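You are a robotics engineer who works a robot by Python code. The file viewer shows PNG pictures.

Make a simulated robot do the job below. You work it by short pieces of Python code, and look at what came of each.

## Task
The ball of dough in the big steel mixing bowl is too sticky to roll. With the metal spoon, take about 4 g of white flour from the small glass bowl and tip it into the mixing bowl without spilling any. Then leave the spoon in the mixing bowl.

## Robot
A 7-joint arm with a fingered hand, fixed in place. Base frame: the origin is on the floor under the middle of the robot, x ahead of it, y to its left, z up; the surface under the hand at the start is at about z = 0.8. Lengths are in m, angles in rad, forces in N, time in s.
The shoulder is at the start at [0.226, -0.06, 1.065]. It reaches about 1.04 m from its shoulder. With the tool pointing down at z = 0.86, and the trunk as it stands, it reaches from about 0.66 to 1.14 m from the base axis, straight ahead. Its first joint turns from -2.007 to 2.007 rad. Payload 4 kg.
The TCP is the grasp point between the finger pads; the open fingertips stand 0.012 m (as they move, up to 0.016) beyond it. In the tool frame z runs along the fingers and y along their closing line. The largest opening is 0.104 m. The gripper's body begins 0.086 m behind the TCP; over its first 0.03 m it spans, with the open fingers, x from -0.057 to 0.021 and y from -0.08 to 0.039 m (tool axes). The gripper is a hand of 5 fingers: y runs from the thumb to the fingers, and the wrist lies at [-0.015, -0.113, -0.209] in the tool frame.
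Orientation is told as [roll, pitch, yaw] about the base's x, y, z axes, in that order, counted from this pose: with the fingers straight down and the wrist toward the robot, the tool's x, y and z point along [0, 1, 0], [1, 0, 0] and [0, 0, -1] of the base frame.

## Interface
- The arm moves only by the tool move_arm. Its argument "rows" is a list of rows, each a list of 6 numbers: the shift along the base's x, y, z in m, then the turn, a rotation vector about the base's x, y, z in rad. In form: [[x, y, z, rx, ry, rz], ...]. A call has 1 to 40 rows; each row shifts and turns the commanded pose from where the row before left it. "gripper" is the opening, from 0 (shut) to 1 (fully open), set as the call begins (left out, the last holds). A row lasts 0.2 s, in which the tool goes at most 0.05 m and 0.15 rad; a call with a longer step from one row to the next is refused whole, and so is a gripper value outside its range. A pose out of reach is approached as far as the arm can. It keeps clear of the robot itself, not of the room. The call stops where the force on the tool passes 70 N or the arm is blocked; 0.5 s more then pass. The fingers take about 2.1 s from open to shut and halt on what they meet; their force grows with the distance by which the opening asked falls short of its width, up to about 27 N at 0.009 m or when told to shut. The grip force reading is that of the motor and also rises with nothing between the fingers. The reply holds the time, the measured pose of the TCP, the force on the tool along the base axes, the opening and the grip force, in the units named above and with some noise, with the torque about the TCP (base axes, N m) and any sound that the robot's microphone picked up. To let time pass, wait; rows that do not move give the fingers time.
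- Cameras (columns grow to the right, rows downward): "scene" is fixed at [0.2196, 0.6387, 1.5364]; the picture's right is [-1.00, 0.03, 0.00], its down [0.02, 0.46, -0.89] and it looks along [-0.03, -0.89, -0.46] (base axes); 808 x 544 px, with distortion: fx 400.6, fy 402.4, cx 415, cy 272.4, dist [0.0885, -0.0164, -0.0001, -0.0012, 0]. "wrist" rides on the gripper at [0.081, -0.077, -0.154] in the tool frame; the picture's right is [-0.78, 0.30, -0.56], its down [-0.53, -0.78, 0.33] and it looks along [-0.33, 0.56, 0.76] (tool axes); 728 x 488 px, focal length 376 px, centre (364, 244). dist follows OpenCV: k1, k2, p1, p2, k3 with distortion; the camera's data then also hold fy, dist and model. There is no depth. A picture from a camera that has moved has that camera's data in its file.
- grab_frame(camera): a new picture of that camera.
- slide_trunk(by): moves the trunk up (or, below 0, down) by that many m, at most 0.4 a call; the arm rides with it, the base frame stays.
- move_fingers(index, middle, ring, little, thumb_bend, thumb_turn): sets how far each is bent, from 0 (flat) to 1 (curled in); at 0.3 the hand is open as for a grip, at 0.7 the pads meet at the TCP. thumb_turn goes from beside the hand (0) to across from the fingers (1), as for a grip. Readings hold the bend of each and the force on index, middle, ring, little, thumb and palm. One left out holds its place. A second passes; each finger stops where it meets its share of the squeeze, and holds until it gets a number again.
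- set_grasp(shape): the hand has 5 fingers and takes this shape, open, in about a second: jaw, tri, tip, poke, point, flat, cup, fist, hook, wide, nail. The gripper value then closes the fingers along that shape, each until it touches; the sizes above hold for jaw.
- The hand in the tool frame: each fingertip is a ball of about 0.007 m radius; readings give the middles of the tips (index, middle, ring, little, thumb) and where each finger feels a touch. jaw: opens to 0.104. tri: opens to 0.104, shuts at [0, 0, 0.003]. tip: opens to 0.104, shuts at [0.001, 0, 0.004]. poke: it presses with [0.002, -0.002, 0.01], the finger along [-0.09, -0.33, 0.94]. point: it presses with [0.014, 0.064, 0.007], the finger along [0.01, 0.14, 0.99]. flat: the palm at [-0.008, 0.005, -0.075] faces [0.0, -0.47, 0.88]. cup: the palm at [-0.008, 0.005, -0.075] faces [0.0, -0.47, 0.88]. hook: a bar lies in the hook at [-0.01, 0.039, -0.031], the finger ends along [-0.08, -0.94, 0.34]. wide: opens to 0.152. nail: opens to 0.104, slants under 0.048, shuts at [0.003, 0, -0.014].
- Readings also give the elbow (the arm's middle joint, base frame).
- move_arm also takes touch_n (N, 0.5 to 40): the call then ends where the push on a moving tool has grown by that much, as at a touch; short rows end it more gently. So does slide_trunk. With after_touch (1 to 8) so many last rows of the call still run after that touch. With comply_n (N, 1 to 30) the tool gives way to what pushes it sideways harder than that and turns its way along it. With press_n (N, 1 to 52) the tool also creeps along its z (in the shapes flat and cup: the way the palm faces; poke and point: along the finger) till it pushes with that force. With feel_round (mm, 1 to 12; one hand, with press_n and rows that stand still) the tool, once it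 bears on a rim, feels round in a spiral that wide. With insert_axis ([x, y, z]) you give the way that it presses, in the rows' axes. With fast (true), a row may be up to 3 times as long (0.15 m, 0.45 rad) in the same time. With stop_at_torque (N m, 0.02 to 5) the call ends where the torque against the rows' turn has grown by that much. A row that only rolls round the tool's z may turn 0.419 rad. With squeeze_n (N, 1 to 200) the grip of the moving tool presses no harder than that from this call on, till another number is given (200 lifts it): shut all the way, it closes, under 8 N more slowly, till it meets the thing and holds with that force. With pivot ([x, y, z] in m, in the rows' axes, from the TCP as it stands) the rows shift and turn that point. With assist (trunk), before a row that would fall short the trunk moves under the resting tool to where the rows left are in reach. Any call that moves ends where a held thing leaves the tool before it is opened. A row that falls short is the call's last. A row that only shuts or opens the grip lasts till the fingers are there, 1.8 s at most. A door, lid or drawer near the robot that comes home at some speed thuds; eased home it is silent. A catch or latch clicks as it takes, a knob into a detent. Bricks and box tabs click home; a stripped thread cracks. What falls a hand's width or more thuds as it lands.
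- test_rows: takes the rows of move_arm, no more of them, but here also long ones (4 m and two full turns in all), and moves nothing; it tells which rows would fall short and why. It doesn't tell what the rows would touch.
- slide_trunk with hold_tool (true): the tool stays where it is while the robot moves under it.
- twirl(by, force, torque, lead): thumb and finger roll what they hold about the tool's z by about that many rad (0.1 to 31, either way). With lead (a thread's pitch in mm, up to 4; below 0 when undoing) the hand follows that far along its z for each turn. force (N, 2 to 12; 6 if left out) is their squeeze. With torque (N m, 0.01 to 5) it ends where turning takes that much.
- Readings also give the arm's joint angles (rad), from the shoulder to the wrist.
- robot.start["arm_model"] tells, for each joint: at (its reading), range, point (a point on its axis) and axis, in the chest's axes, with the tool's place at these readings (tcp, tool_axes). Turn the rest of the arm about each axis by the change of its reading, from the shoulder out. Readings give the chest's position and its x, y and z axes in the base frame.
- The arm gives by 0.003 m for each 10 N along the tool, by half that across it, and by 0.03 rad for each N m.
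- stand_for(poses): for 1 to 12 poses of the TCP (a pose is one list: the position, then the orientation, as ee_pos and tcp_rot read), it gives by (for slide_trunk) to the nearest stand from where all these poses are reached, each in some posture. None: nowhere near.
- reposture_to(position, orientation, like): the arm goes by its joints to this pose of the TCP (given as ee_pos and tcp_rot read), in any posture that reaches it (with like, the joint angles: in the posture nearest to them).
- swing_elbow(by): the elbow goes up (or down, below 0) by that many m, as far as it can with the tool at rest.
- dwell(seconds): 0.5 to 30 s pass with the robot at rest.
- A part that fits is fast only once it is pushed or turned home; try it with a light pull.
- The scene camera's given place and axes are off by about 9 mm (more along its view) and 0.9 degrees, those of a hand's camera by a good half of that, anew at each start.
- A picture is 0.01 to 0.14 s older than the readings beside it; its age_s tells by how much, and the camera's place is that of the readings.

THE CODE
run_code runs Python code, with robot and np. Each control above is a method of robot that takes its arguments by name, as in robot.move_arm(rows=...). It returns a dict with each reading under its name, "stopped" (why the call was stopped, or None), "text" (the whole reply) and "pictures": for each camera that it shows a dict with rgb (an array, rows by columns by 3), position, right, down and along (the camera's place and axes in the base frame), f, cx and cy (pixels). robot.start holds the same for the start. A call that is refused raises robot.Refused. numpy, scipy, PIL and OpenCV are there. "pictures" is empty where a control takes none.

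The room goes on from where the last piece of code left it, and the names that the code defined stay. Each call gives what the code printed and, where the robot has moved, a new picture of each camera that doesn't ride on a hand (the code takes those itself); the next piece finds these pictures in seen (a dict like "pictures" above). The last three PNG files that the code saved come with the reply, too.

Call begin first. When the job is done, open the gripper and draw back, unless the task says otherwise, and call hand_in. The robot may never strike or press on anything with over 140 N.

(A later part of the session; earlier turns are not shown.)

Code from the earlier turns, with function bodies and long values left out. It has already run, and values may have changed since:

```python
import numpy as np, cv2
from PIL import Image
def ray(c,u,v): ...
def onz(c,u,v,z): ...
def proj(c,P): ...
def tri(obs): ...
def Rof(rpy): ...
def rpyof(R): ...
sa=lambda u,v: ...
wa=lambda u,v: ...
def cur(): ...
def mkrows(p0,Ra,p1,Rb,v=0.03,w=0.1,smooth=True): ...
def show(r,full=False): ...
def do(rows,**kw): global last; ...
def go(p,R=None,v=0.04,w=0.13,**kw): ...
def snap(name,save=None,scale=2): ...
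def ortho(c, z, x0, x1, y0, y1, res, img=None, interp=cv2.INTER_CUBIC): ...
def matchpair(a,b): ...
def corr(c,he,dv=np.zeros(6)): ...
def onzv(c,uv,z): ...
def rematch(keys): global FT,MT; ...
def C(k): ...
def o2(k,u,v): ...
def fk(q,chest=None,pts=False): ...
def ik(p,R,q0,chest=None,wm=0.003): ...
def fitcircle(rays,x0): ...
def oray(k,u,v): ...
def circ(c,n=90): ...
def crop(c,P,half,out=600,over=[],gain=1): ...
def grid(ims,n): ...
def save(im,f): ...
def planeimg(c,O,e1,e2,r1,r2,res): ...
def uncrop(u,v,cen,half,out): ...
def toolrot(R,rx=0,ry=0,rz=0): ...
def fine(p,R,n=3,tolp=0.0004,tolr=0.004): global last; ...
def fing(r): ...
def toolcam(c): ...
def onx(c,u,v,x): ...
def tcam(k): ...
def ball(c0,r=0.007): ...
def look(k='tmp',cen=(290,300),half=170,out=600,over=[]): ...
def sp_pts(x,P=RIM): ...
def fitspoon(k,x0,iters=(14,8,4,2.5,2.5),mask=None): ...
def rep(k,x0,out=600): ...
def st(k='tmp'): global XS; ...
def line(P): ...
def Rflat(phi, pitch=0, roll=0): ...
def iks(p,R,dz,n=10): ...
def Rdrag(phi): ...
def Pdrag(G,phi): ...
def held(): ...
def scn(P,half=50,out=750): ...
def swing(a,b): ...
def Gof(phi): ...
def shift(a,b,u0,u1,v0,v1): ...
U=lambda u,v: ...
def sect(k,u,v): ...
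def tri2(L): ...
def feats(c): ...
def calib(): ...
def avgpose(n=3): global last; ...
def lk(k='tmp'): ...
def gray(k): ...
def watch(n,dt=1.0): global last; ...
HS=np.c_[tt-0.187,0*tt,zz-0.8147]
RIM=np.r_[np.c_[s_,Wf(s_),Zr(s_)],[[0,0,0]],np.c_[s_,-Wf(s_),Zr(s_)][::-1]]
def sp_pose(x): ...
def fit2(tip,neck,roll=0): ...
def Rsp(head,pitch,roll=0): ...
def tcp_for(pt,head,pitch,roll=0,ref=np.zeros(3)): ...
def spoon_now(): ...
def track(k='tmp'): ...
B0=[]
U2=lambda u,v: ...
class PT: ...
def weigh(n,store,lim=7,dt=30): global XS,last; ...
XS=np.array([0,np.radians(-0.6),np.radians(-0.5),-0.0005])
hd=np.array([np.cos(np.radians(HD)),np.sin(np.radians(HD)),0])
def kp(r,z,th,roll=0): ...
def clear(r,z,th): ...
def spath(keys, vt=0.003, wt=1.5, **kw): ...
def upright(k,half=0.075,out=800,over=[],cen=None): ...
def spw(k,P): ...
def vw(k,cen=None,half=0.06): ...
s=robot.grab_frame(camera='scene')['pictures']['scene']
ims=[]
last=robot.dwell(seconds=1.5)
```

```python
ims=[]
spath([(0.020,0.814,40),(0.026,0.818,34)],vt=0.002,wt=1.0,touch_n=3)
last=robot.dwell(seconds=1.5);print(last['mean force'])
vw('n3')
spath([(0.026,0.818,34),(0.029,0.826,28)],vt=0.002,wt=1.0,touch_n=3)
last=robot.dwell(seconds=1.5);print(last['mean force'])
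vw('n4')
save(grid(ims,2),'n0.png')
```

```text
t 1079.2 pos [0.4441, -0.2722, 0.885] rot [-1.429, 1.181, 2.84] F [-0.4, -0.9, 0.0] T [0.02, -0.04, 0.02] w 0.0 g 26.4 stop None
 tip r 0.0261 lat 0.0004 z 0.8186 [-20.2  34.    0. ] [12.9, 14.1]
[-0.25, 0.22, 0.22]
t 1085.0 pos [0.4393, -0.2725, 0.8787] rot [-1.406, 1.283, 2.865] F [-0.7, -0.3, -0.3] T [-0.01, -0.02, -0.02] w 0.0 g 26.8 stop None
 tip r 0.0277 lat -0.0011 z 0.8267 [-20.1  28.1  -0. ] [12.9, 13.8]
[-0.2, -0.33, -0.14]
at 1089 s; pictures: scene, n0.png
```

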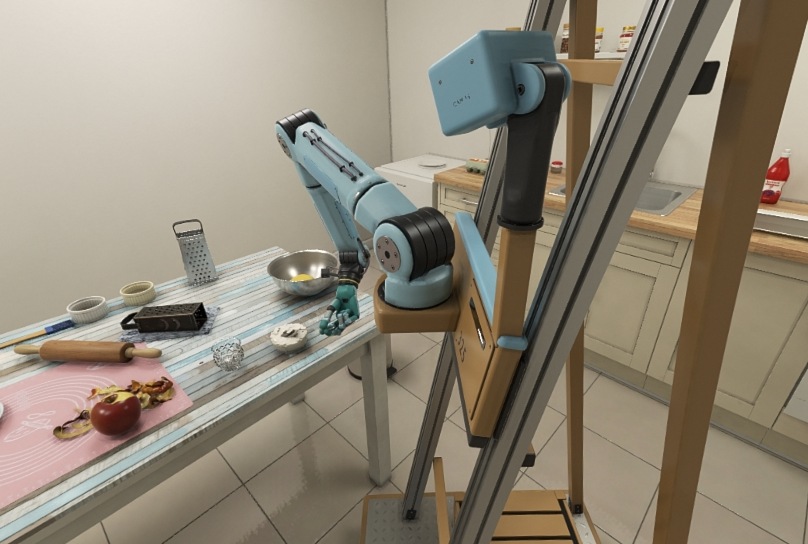

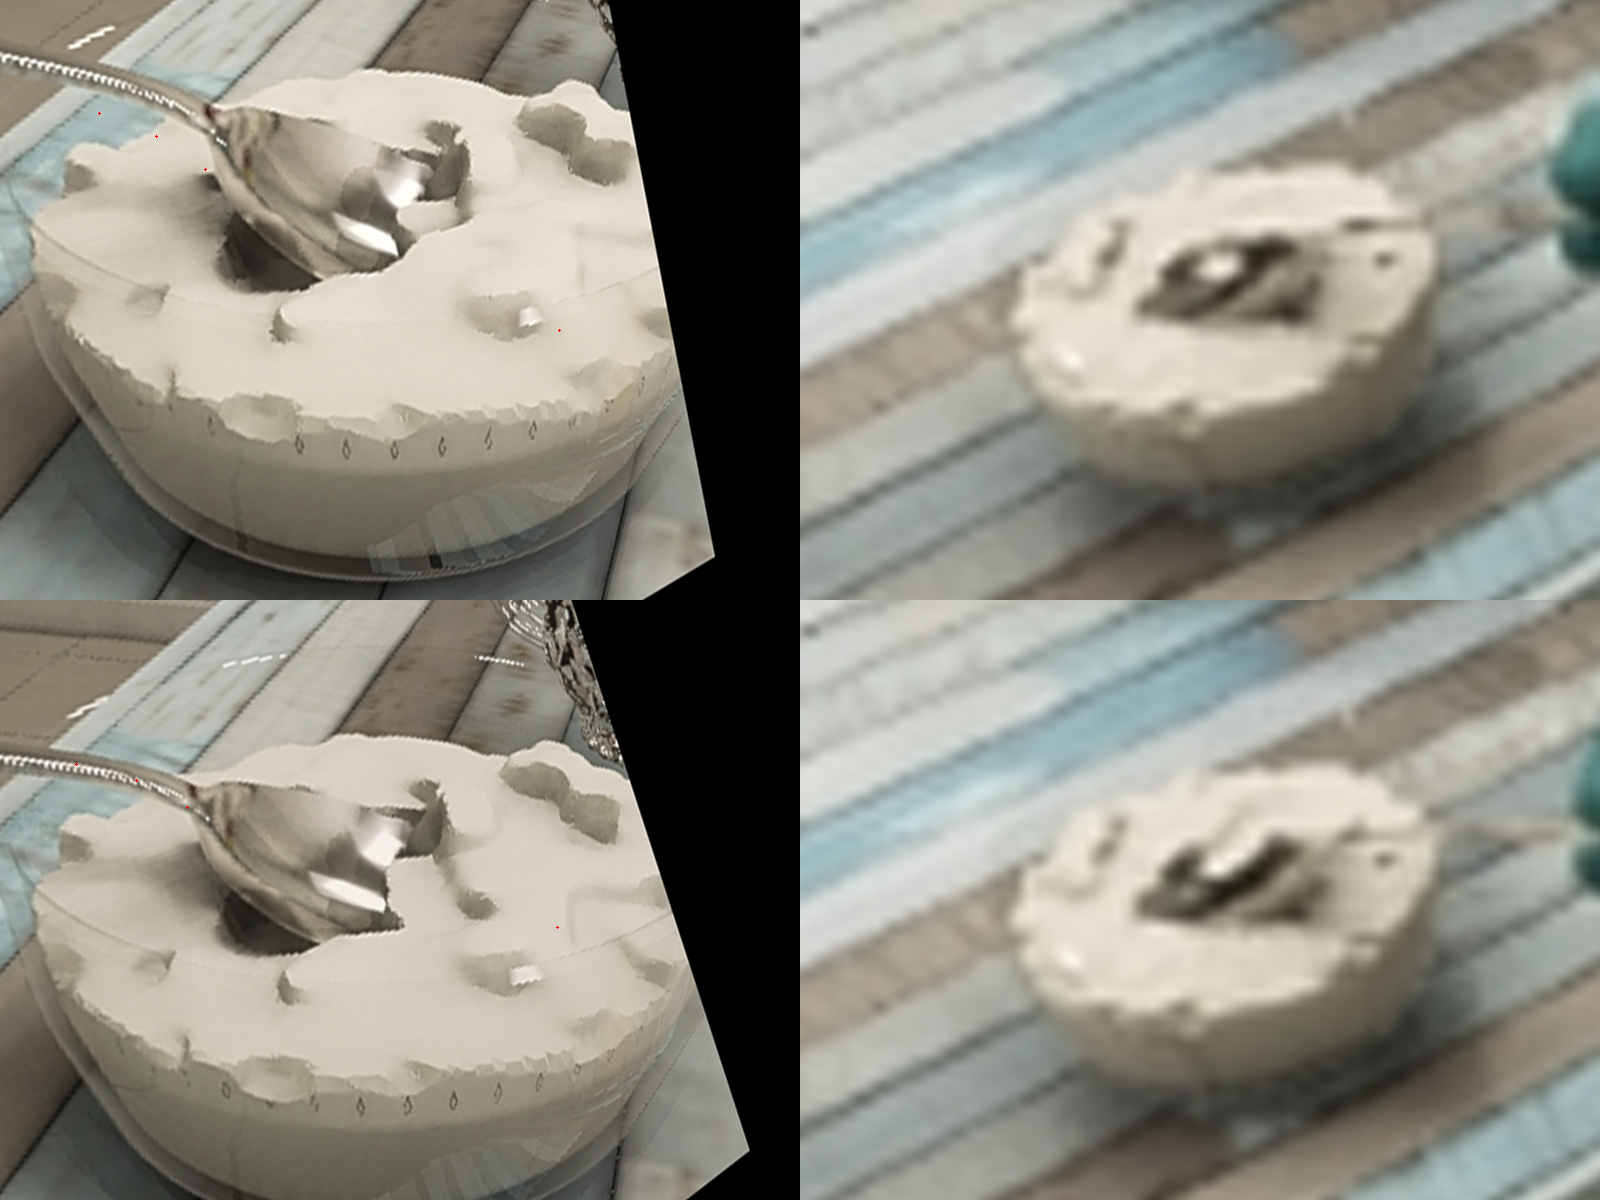

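```python
ims=[]
for k in [(0.031,0.834,22),(0.031,0.843,16),(0.030,0.852,10),(0.029,0.862,4)]: print(k,np.round(clear(*k),4))
spath([(0.029,0.826,28),(0.031,0.834,23)],vt=0.0015,wt=0.8,touch_n=3)
last=robot.dwell(seconds=1.5);print(last['mean force'])
vw('n5')
save(grid(ims,2),'n0.png')
```

```text
(0.031, 0.834, 22) [0.004  0.8299 0.8246]
(0.031, 0.843, 16) [0.0042 0.837  0.8195]
(0.03, 0.852, 10) [0.0046 0.8438 0.8122]
(0.029, 0.862, 4) [0.0062 0.8414 0.8003]
t 1093.7 pos [0.4404, -0.2727, 0.8743] rot [-1.388, 1.371, 2.882] F [0.2, -0.6, 0.0] T [-0.02, -0.07, -0.03] w 0.0 g 26.7 stop None
 tip r 0.0328 lat -0.0009 z 0.8352 [-20.   23.    0.2] [20.9, 25.1]
[0.08, 0.03, -0.03]
at 1098 s; pictures: scene, n0.png
```

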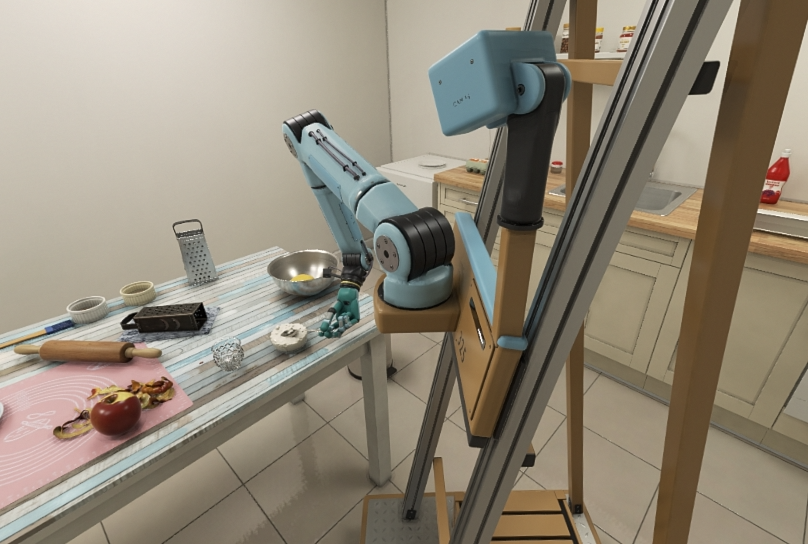

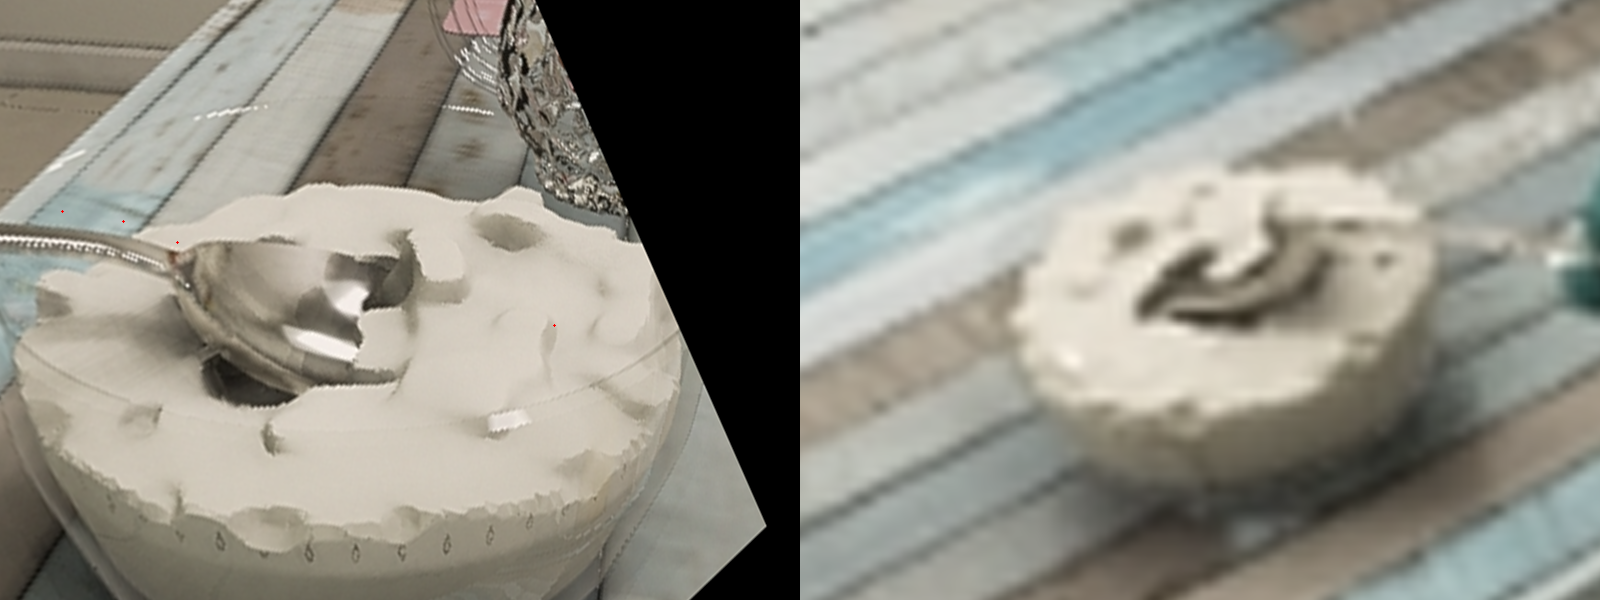

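```python
ims=[]
for k in [(0.030,0.846,17),(0.029,0.857,12),(0.028,0.87,6),(0.027,0.885,1)]: print(k,np.round(clear(*k),4))
spath([(0.031,0.834,23),(0.030,0.846,17)],vt=0.0015,wt=0.8,touch_n=3)
last=robot.dwell(seconds=1.5);print(last['mean force'])
vw('n6')
save(grid(ims,2),'n0.png')
```

```text
(0.03, 0.846, 17) [0.0085 0.8403 0.8248]
(0.029, 0.857, 12) [0.0124 0.8498 0.8243]
(0.028, 0.87, 6) [0.017  0.8542 0.8156]
(0.027, 0.885, 1) [0.0248 0.8573 0.8126]
t 1103.0 pos [0.4359, -0.2698, 0.8669] rot [-1.177, 1.478, 3.091] F [-0.6, -0.3, -0.9] T [0.02, 0.01, -0.04] w 0.0 g 26.8 stop None
 tip r 0.031 lat -0.0 z 0.8444 [-20.2  16.7  -0.4] [13.7, 12.6]
[0.17, 0.04, -0.48]
at 1107 s; pictures: scene, n0.png
```

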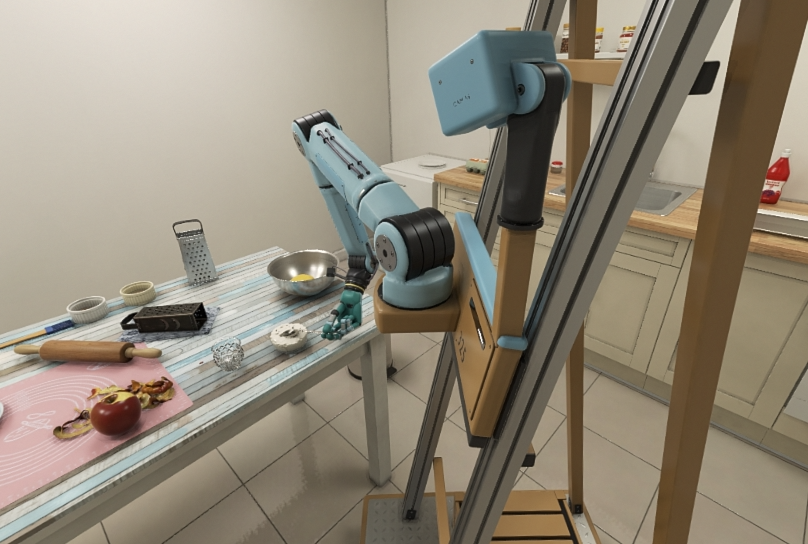

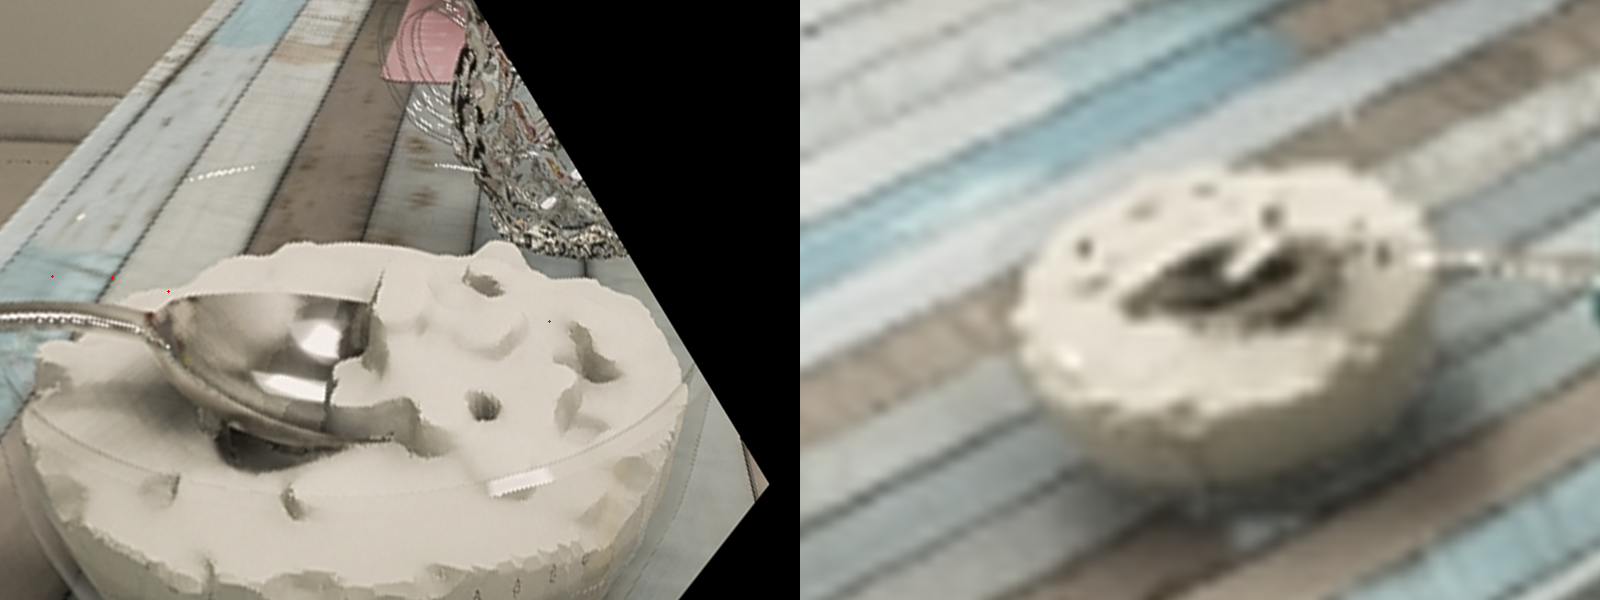

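```python
ims=[]
for k in [(0.029,0.857,10),(0.028,0.87,5),(0.027,0.885,1)]: print(k,np.round(clear(*k),4))
spath([(0.030,0.846,17),(0.029,0.857,10)],vt=0.0015,wt=0.8,touch_n=3)
last=robot.dwell(seconds=1.0);print(last['mean force'])
vw('n7')
spath([(0.029,0.857,10),(0.028,0.871,5)],vt=0.0015,wt=0.8,touch_n=3)
last=robot.dwell(seconds=1.0);print(last['mean force'])
vw('n8')
save(grid(ims,2),'n0.png')
```

```text
(0.029, 0.857, 10) [0.0096 0.8488 0.8172]
(0.028, 0.87, 5) [0.0156 0.8518 0.8119]
(0.027, 0.885, 1) [0.0248 0.8573 0.8126]
t 1112.1 pos [0.4311, -0.2687, 0.8621] rot [0.996, 1.541, -1.012] F [-0.2, -0.3, -0.8] T [0.04, 0.05, -0.03] w 0.0 g 26.8 stop None
 tip r 0.0276 lat 0.0008 z 0.8567 [-19.6  10.3   0.1] [14.3, 13.0]
[-0.18, 0.04, -0.52]
t 1115.6 pos [0.431, -0.2699, 0.8635] rot [1.487, 1.451, -0.53] F [-0.8, -0.8, -0.4] T [0.04, 0.04, 0.02] w 0.0 g 26.9 stop None
 tip r 0.0278 lat -0.0016 z 0.8726 [-20.1   4.9  -0. ] [15.7, 11.9]
[0.28, 0.06, -0.71]
at 1117 s; pictures: scene, n0.png
```

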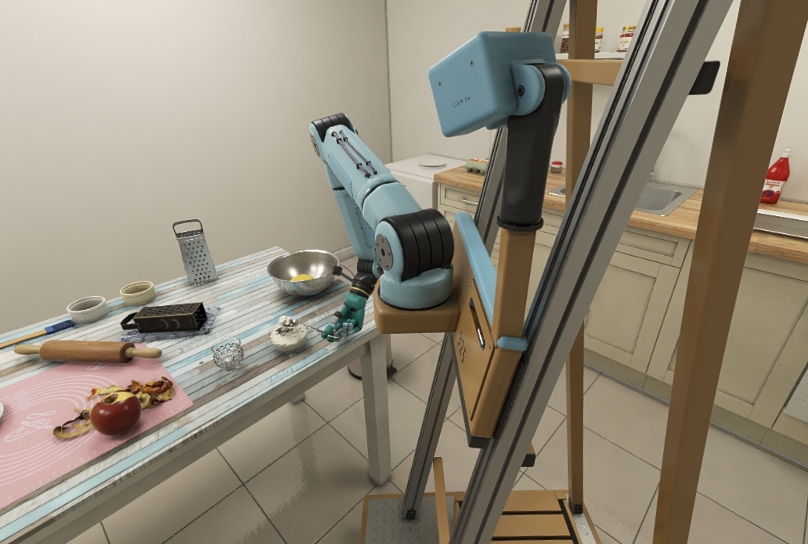

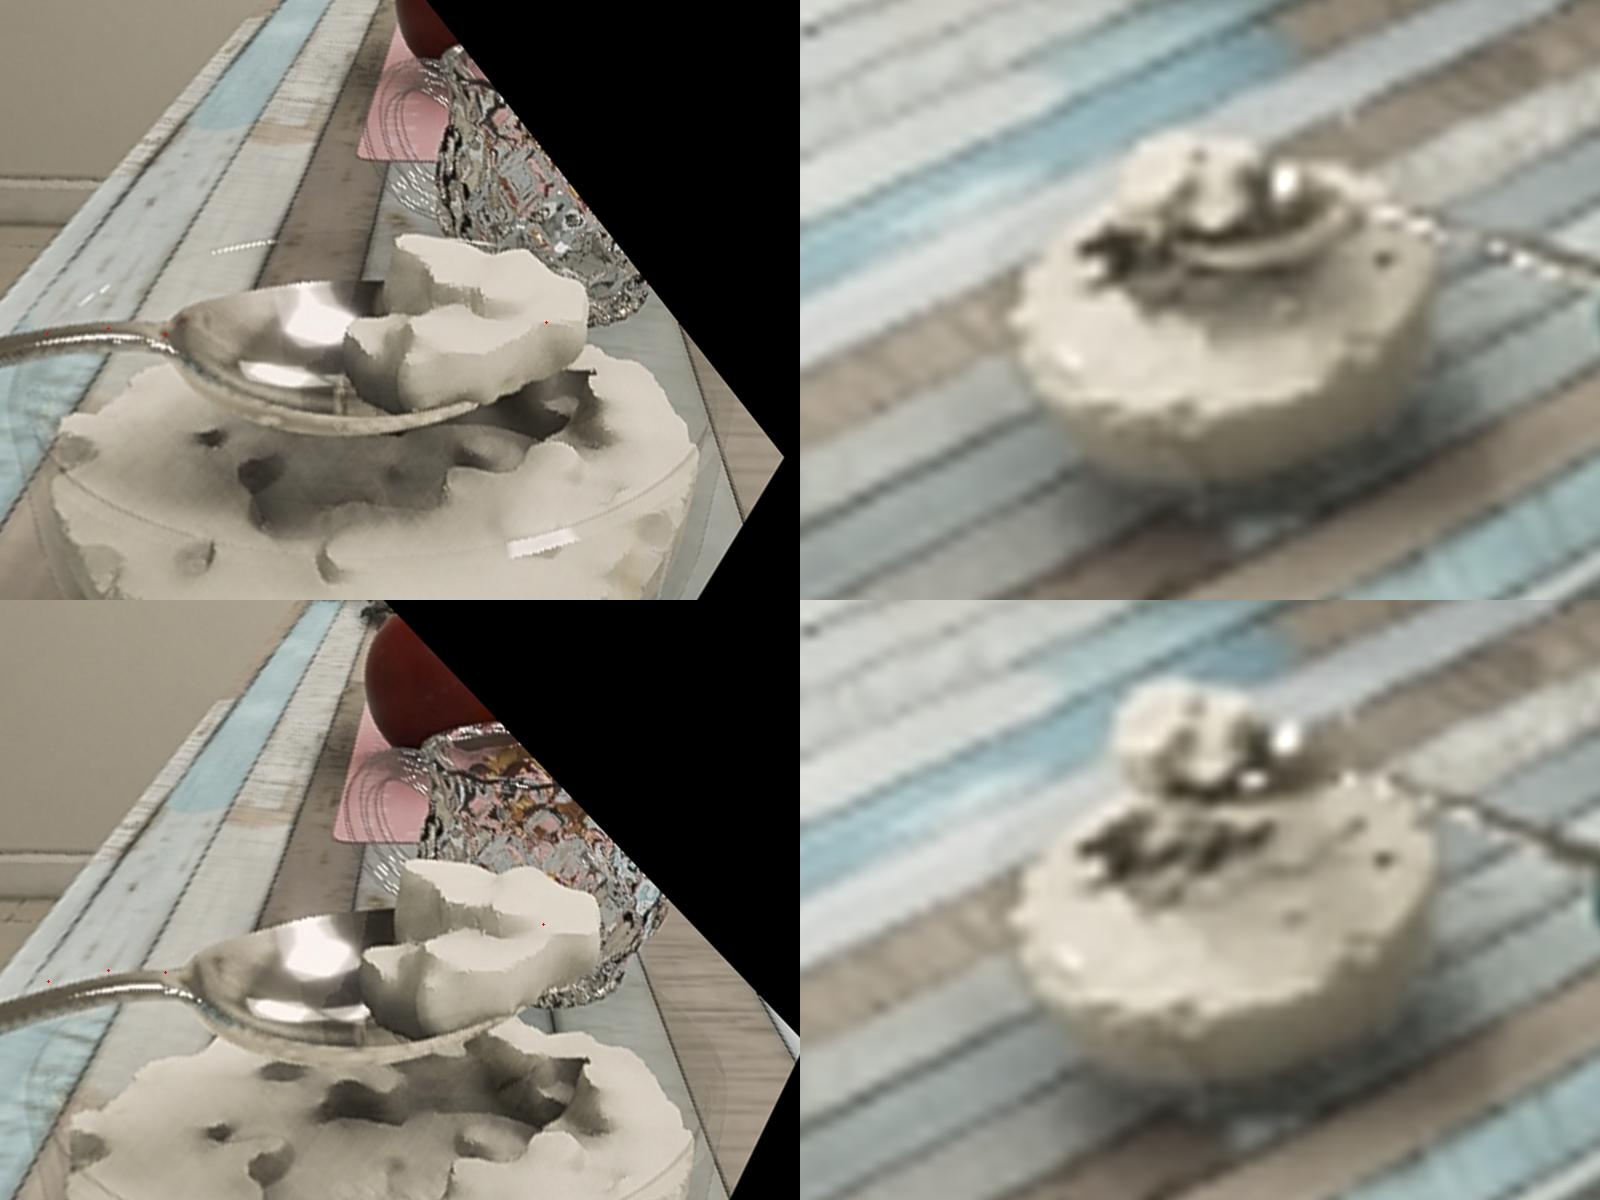

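```python
ims=[]
spath([(0.028,0.871,5),(0.022,0.885,2),(0.018,0.893,0)],vt=0.0015,wt=0.6,touch_n=3)
last=robot.dwell(seconds=1.0);print(last['mean force'])
vw('n9')
snap('n9',save='w.png')
save(grid(ims,2),'n0.png')
save(crop(tcam('n9'),(150,215),120,1200),'c.png')
```

```text
t 1120.6 pos [0.4251, -0.2638, 0.8685] rot [1.556, 1.365, -0.458] F [-0.5, 0.2, -0.5] T [0.05, 0.0, 0.0] w 0.0 g 26.9 stop None
 tip r 0.0188 lat 0.0027 z 0.8908 [-19.9  -0.1  -0.1] [15.9, 11.8]
[-0.1, -0.4, -0.48]
at 1122 s; pictures: scene, w.png, n0.png, c.png
```

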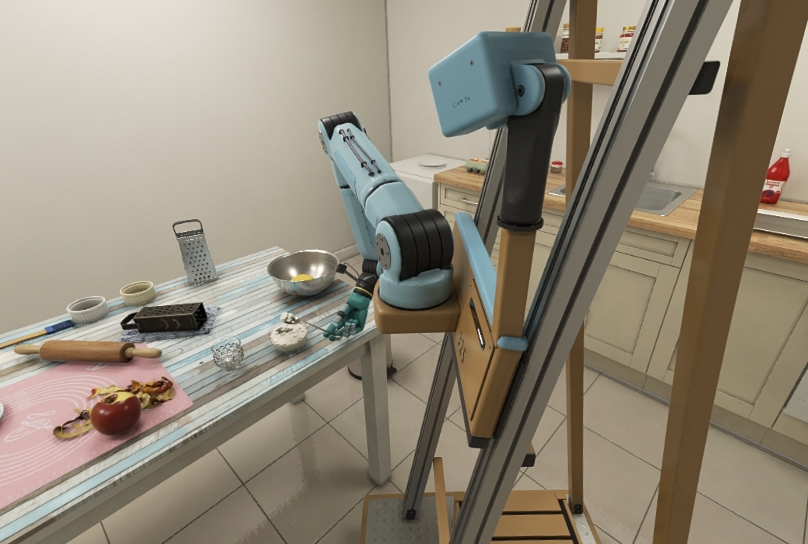

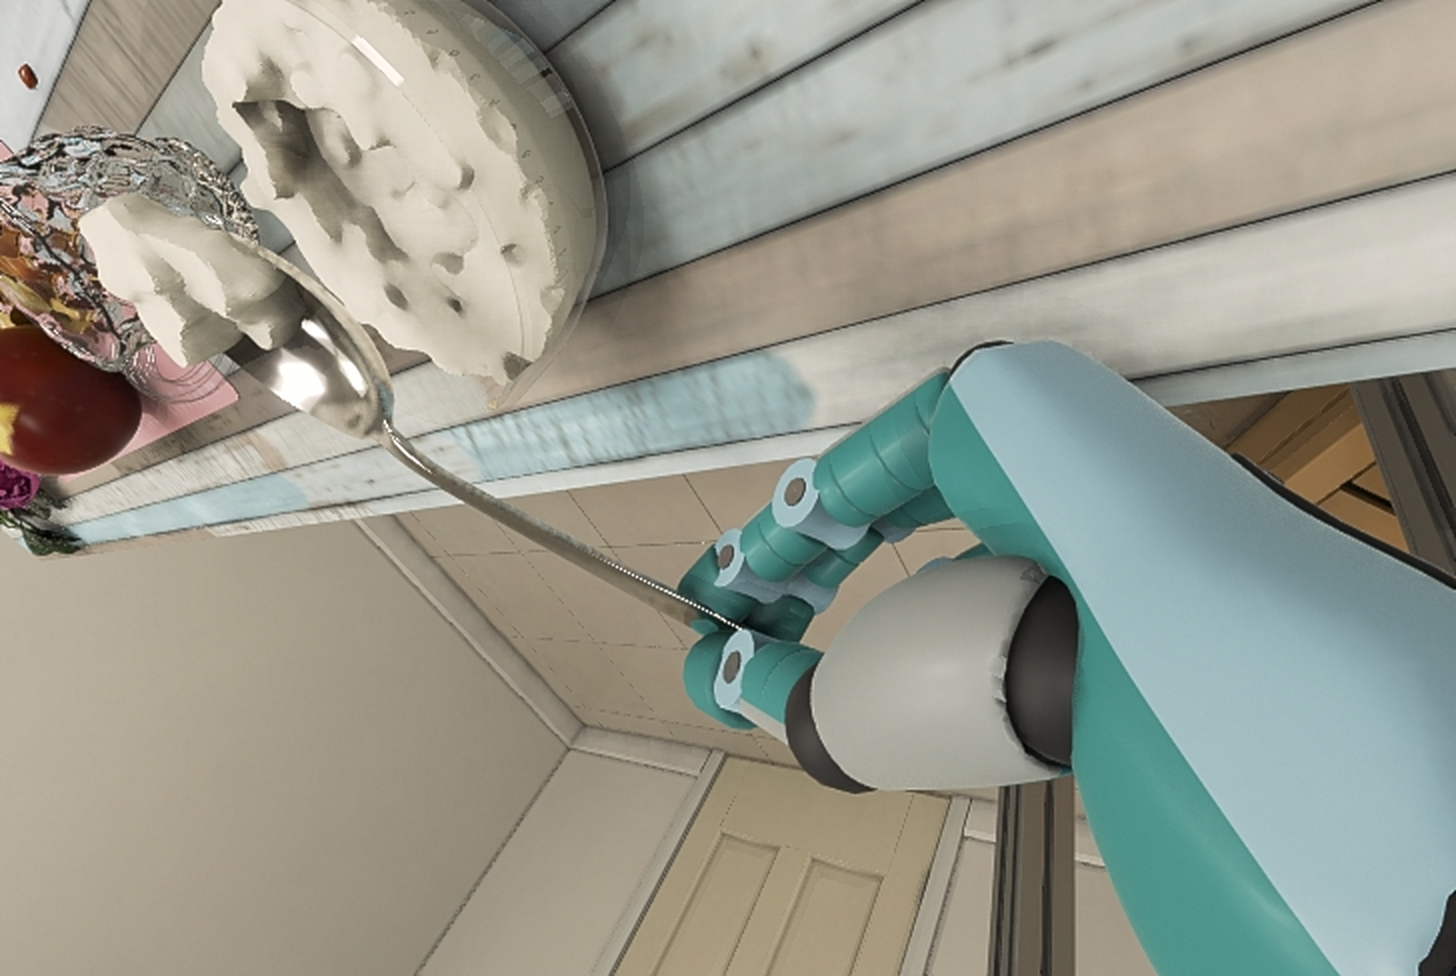

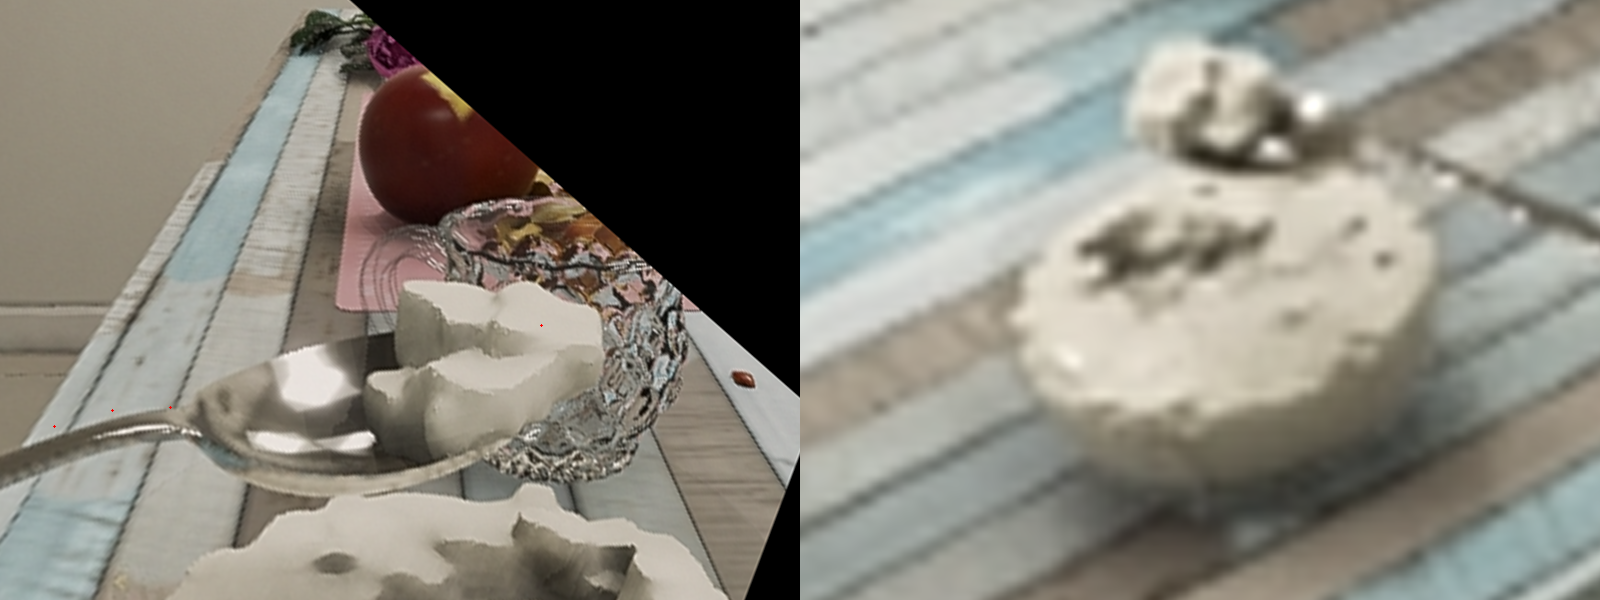

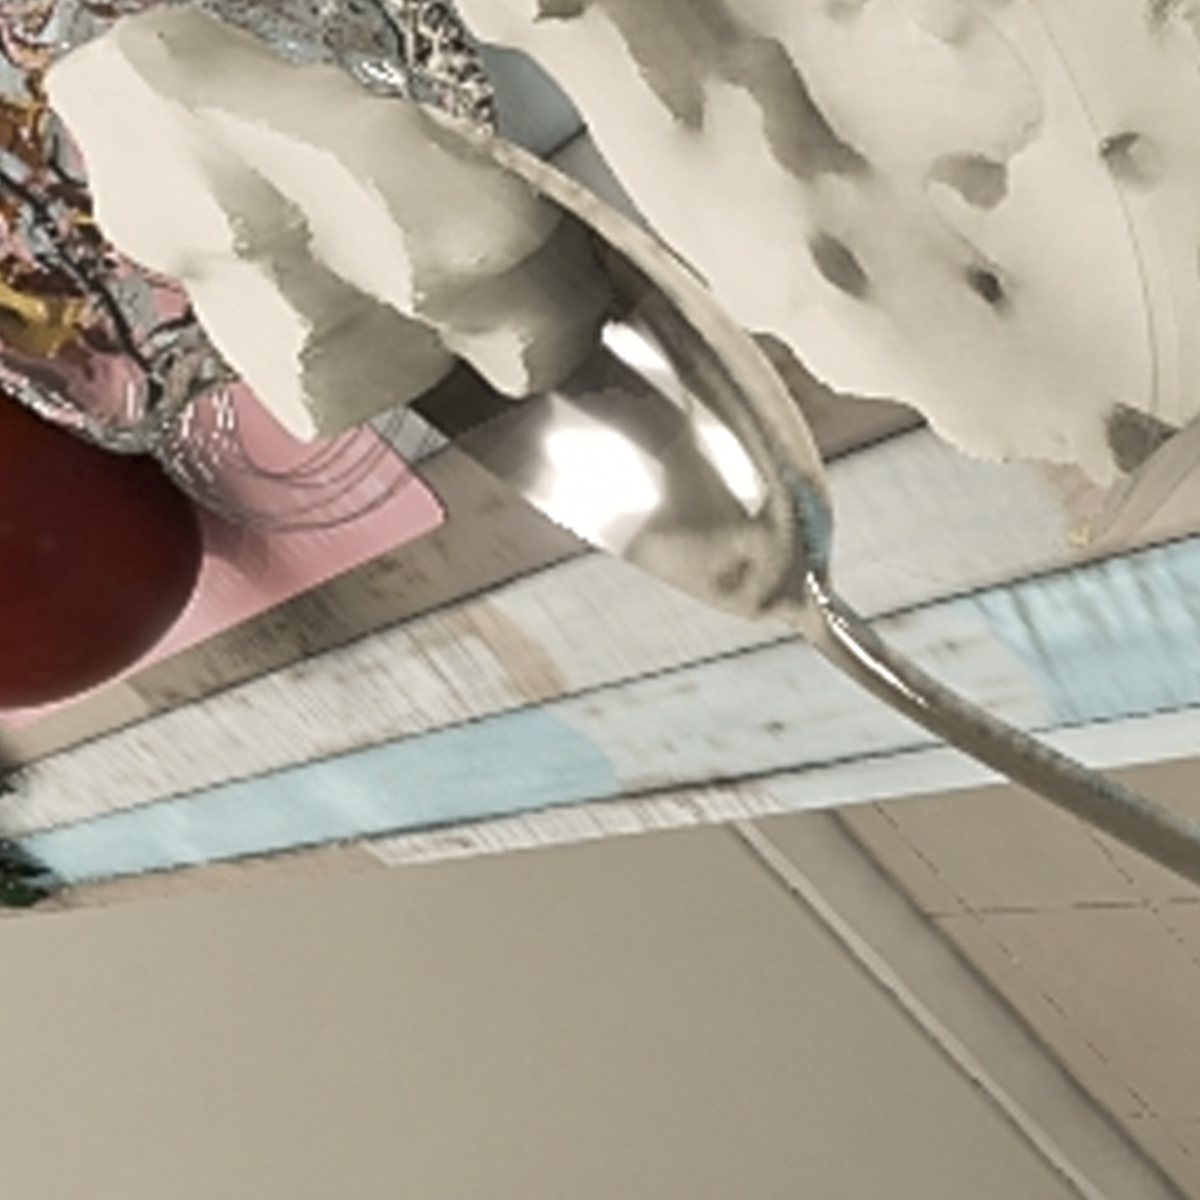

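```python
print(np.array(B0).mean(0),np.array(B0)[:,2])
print(HS.round(4),XS)
def weigh2(n,store,dt=30):
    global last
    for i in range(n):
        last=robot.dwell(seconds=dt);store.append(last['mean force']);snap('tmp')
        print(last['time'],last['mean force'],last['finger forces'][:2],last['finger forces'][4],last['touch'][0],last['touch'][4])
        ims.append(crop(tcam('tmp'),(170,200),150,400,[sp_pts(XS,HS)]))
        if last['finger forces'][4]<15: print('stop');break
    a=np.array(store);print('n',len(a),'mean',a.mean(0).round(4),'se',(0.023/np.sqrt(len(a))).round(4))
W1=[];ims=[]
weigh2(8,W1)
save(grid(ims,4),'n0.png')
```

```text
[-0.007  0.007 -0.439] [-0.43 -0.43 -0.47 -0.42 -0.42 -0.47 -0.44 -0.44 -0.45 -0.42]
[[-0.187   0.     -0.0246]
 [-0.175   0.     -0.025 ]
 [-0.167   0.     -0.0243]
 [-0.157   0.     -0.0228]
 [-0.147   0.     -0.0206]
 [-0.137   0.     -0.0181]
 [-0.119   0.     -0.0132]
 [-0.097   0.     -0.0067]
 [-0.077   0.     -0.0022]
 [-0.069   0.     -0.0014]
 [-0.061   0.     -0.0025]
 [ 0.      0.      0.    ]] [ 0.     -0.0105 -0.0087 -0.0005]
1151.6 [0.02, -0.01, -0.43] [16.4, 10.6] 26.5 [0.0074, 0.0005, 0.004] [-0.0008, -0.0027, 0.0028]
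1181.6 [-0.06, -0.04, -0.48] [15.6, 10.6] 25.6 [0.0107, 0.0, 0.0043] [0.0007, -0.0018, 0.0029]
1211.6 [0.03, -0.02, -0.52] [16.1, 10.8] 26.4 [0.009, 0.0002, 0.0034] [-0.0002, -0.0016, 0.0032]
1241.6 [0.05, 0.0, -0.48] [17.5, 10.5] 27.6 [0.01, 0.0002, 0.0041] [0.0006, -0.0024, 0.0036]
1271.6 [0.02, 0.01, -0.46] [15.5, 11.3] 26.3 [0.0077, 0.0008, 0.0035] [-0.0012, -0.0022, 0.0032]
1301.6 [-0.04, 0.0, -0.52] [16.5, 10.9] 27.1 [0.0077, -0.0001, 0.004] [-0.0015, -0.0021, 0.0029]
1331.6 [0.01, -0.01, -0.52] [17.0, 10.6] 27.2 [0.0084, -0.0005, 0.0042] [-0.0009, -0.0023, 0.0028]
1361.6 [0.02, -0.03, -0.5] [16.4, 9.8] 25.5 [0.0078, 0.0002, 0.0038] [-0.0009, -0.0029, 0.0029]
n 8 mean [ 0.0063 -0.0125 -0.4888] se 0.0081
at 1362 s; pictures: scene, n0.png
```

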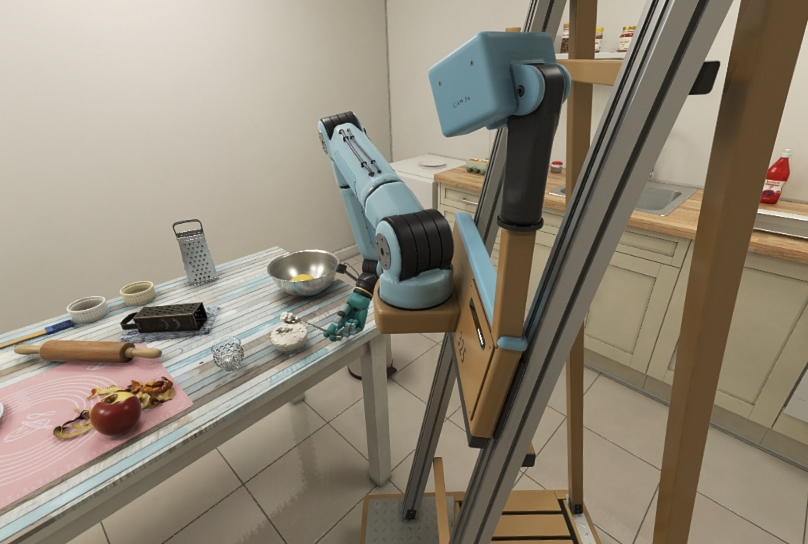

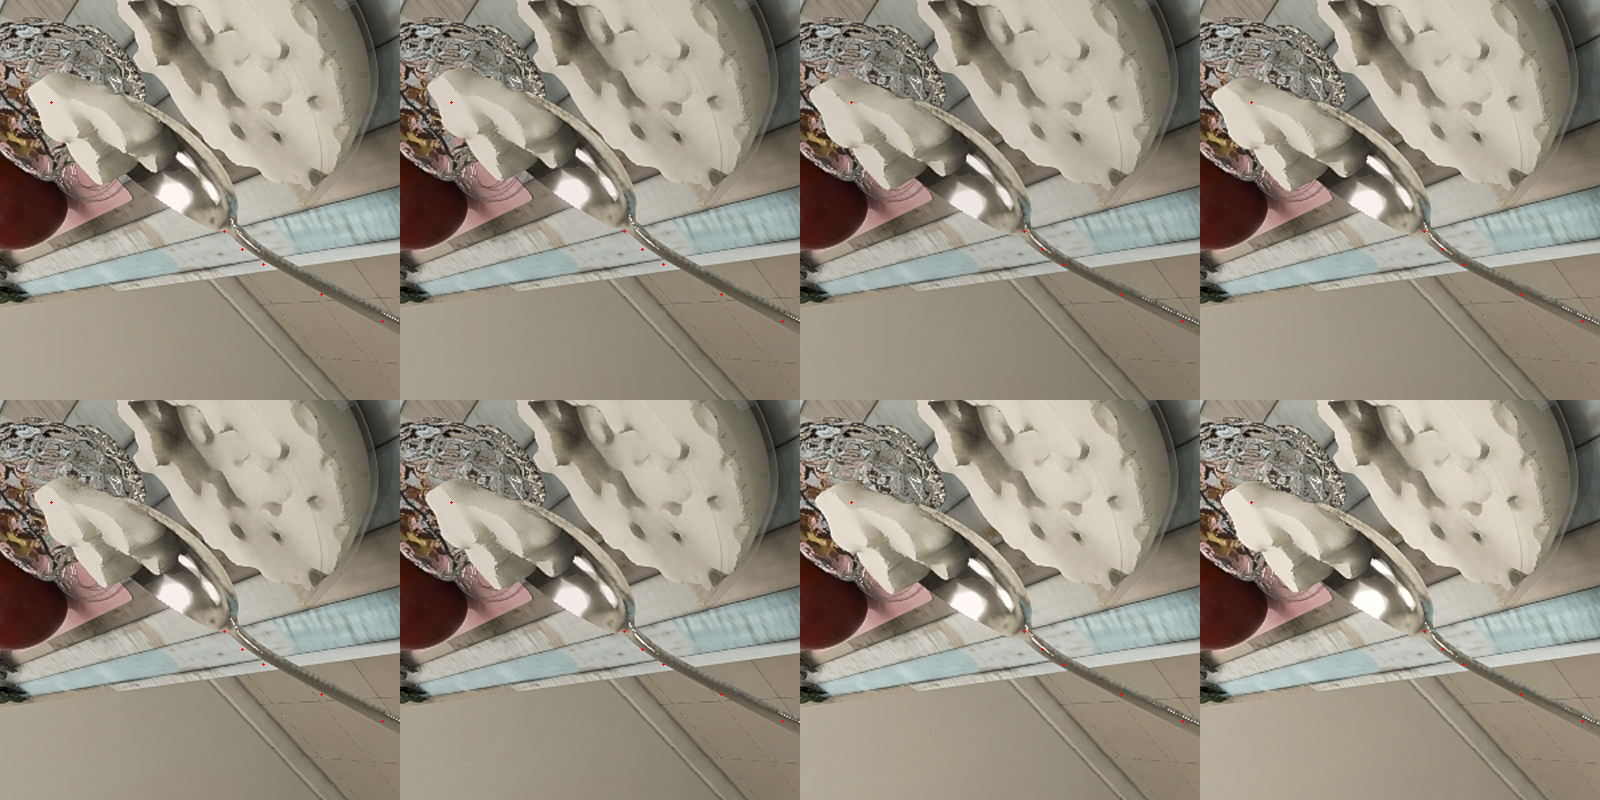

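```python
ims=[]
weigh2(12,W1)
save(grid(ims,4),'n0.png')
```

```text
1391.6 [0.0, 0.01, -0.51] [17.0, 11.0] 27.6 [0.0084, -0.0003, 0.0043] [0.0001, -0.0024, 0.003]
1421.6 [-0.03, 0.06, -0.5] [16.3, 11.5] 27.3 [0.0077, 0.0005, 0.0042] [0.0005, -0.002, 0.003]
1451.6 [0.03, -0.04, -0.51] [15.8, 11.2] 26.5 [0.0095, 0.0002, 0.0042] [0.0016, -0.0013, 0.0033]
1481.6 [-0.03, 0.02, -0.5] [15.5, 11.6] 26.8 [0.0082, 0.0009, 0.0044] [0.0002, -0.0019, 0.003]
1511.6 [0.0, -0.05, -0.46] [15.4, 11.4] 26.3 [0.0081, 0.0008, 0.0039] [0.0001, -0.0017, 0.003]
1541.6 [0.04, -0.02, -0.48] [14.4, 11.3] 25.3 [0.0094, -0.0002, 0.0038] [-0.0005, -0.0026, 0.0034]
1571.6 [-0.05, -0.01, -0.48] [16.3, 9.3] 25.2 [0.0083, -0.0009, 0.0024] [-0.0005, -0.0029, 0.0035]
1601.6 [0.0, -0.02, -0.48] [15.9, 10.4] 25.8 [0.0075, 0.0012, 0.0039] [-0.0008, -0.002, 0.0035]
1631.6 [-0.02, 0.01, -0.53] [15.5, 10.5] 25.4 [0.008, 0.0006, 0.0034] [-0.0007, -0.002, 0.0025]
1661.6 [0.01, 0.0, -0.48] [15.8, 10.6] 25.9 [0.0079, -0.0001, 0.0039] [-0.0011, -0.0018, 0.0029]
1691.6 [0.01, -0.02, -0.52] [14.6, 11.2] 25.5 [0.0083, 0.0021, 0.0037] [-0.0003, -0.0016, 0.0026]
1721.6 [0.01, 0.01, -0.5] [16.1, 11.5] 27.1 [0.0077, -0.0004, 0.0041] [-0.0004, -0.0019, 0.0031]
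n 20 mean [ 0.001  -0.0075 -0.493 ] se 0.0051
at 1722 s; pictures: scene, n0.png
```

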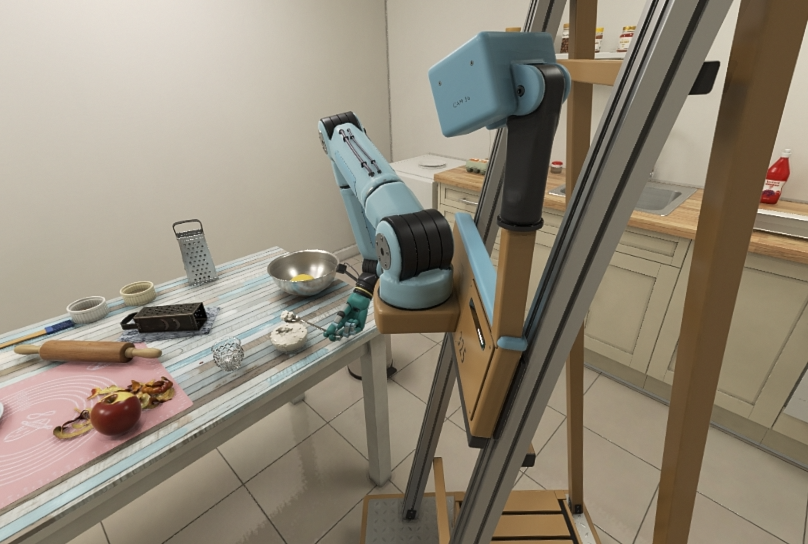

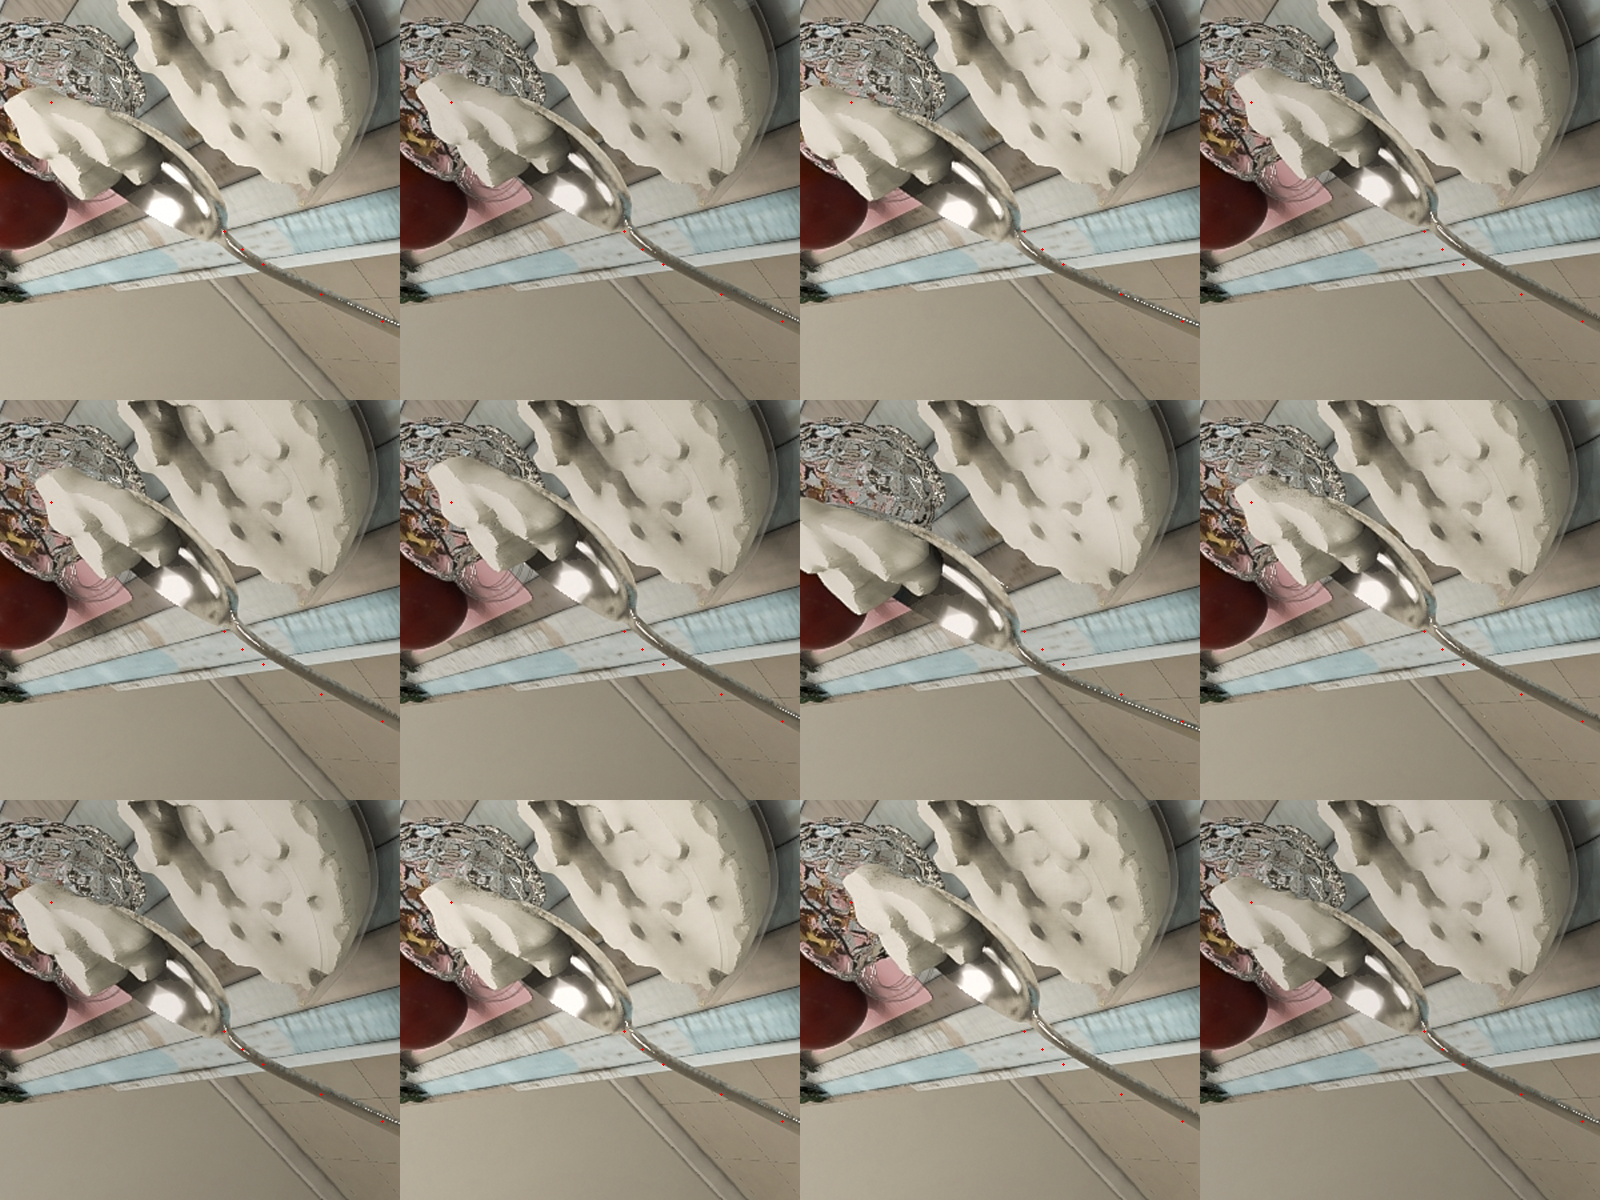

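```python
snap('L1')
k='L1'
im0=upright(k,0.045,1400,[],spoon_now()[0]-0.025*hd+[0,0,0.0])
im1=upright(k,0.045,1400,[spw(k,RIM),spw(k,RIM+[0,0,0.010]),spw(k,np.array([[x,y,0] for x in np.arange(-0.06,0.011,0.01) for y in np.arange(-0.02,0.021,0.01)]))],spoon_now()[0]-0.025*hd+[0,0,0.0])
save(im0,'a.png');save(im1,'b.png')
print(RIM[::4].round(4))
c=C(k);tp,e=spoon_now();d=c['position']-(tp-0.015*hd);print(d@hd,d@np.cross([0,0,1],hd),d[2])
# average several scene frames
fr=[robot.grab_frame(camera='scene')['pictures']['scene'] for i in range(6)]
s=dict(fr[0]);s['rgb']=np.mean([f['rgb'].astype(float) for f in fr],0).astype(np.uint8)
save(crop(s,np.array(tp-0.02*hd),18,900),'c.png')
```

```text
[[-0.056   0.0089 -0.0029]
 [-0.0461  0.0166 -0.0033]
 [-0.0362  0.0193 -0.0032]
 [-0.0263  0.0187 -0.0029]
 [-0.0164  0.0158 -0.0022]
 [-0.0065  0.0102 -0.0011]
 [ 0.      0.      0.    ]
 [-0.0065 -0.0102 -0.0011]
 [-0.0164 -0.0158 -0.0022]
 [-0.0263 -0.0187 -0.0029]
 [-0.0362 -0.0193 -0.0032]
 [-0.0461 -0.0166 -0.0033]
 [-0.056  -0.0089 -0.0029]]
-0.08559319078088352 -0.15837063693151912 0.06859434016979049
at 1722 s; pictures: a.png, b.png, c.png
```

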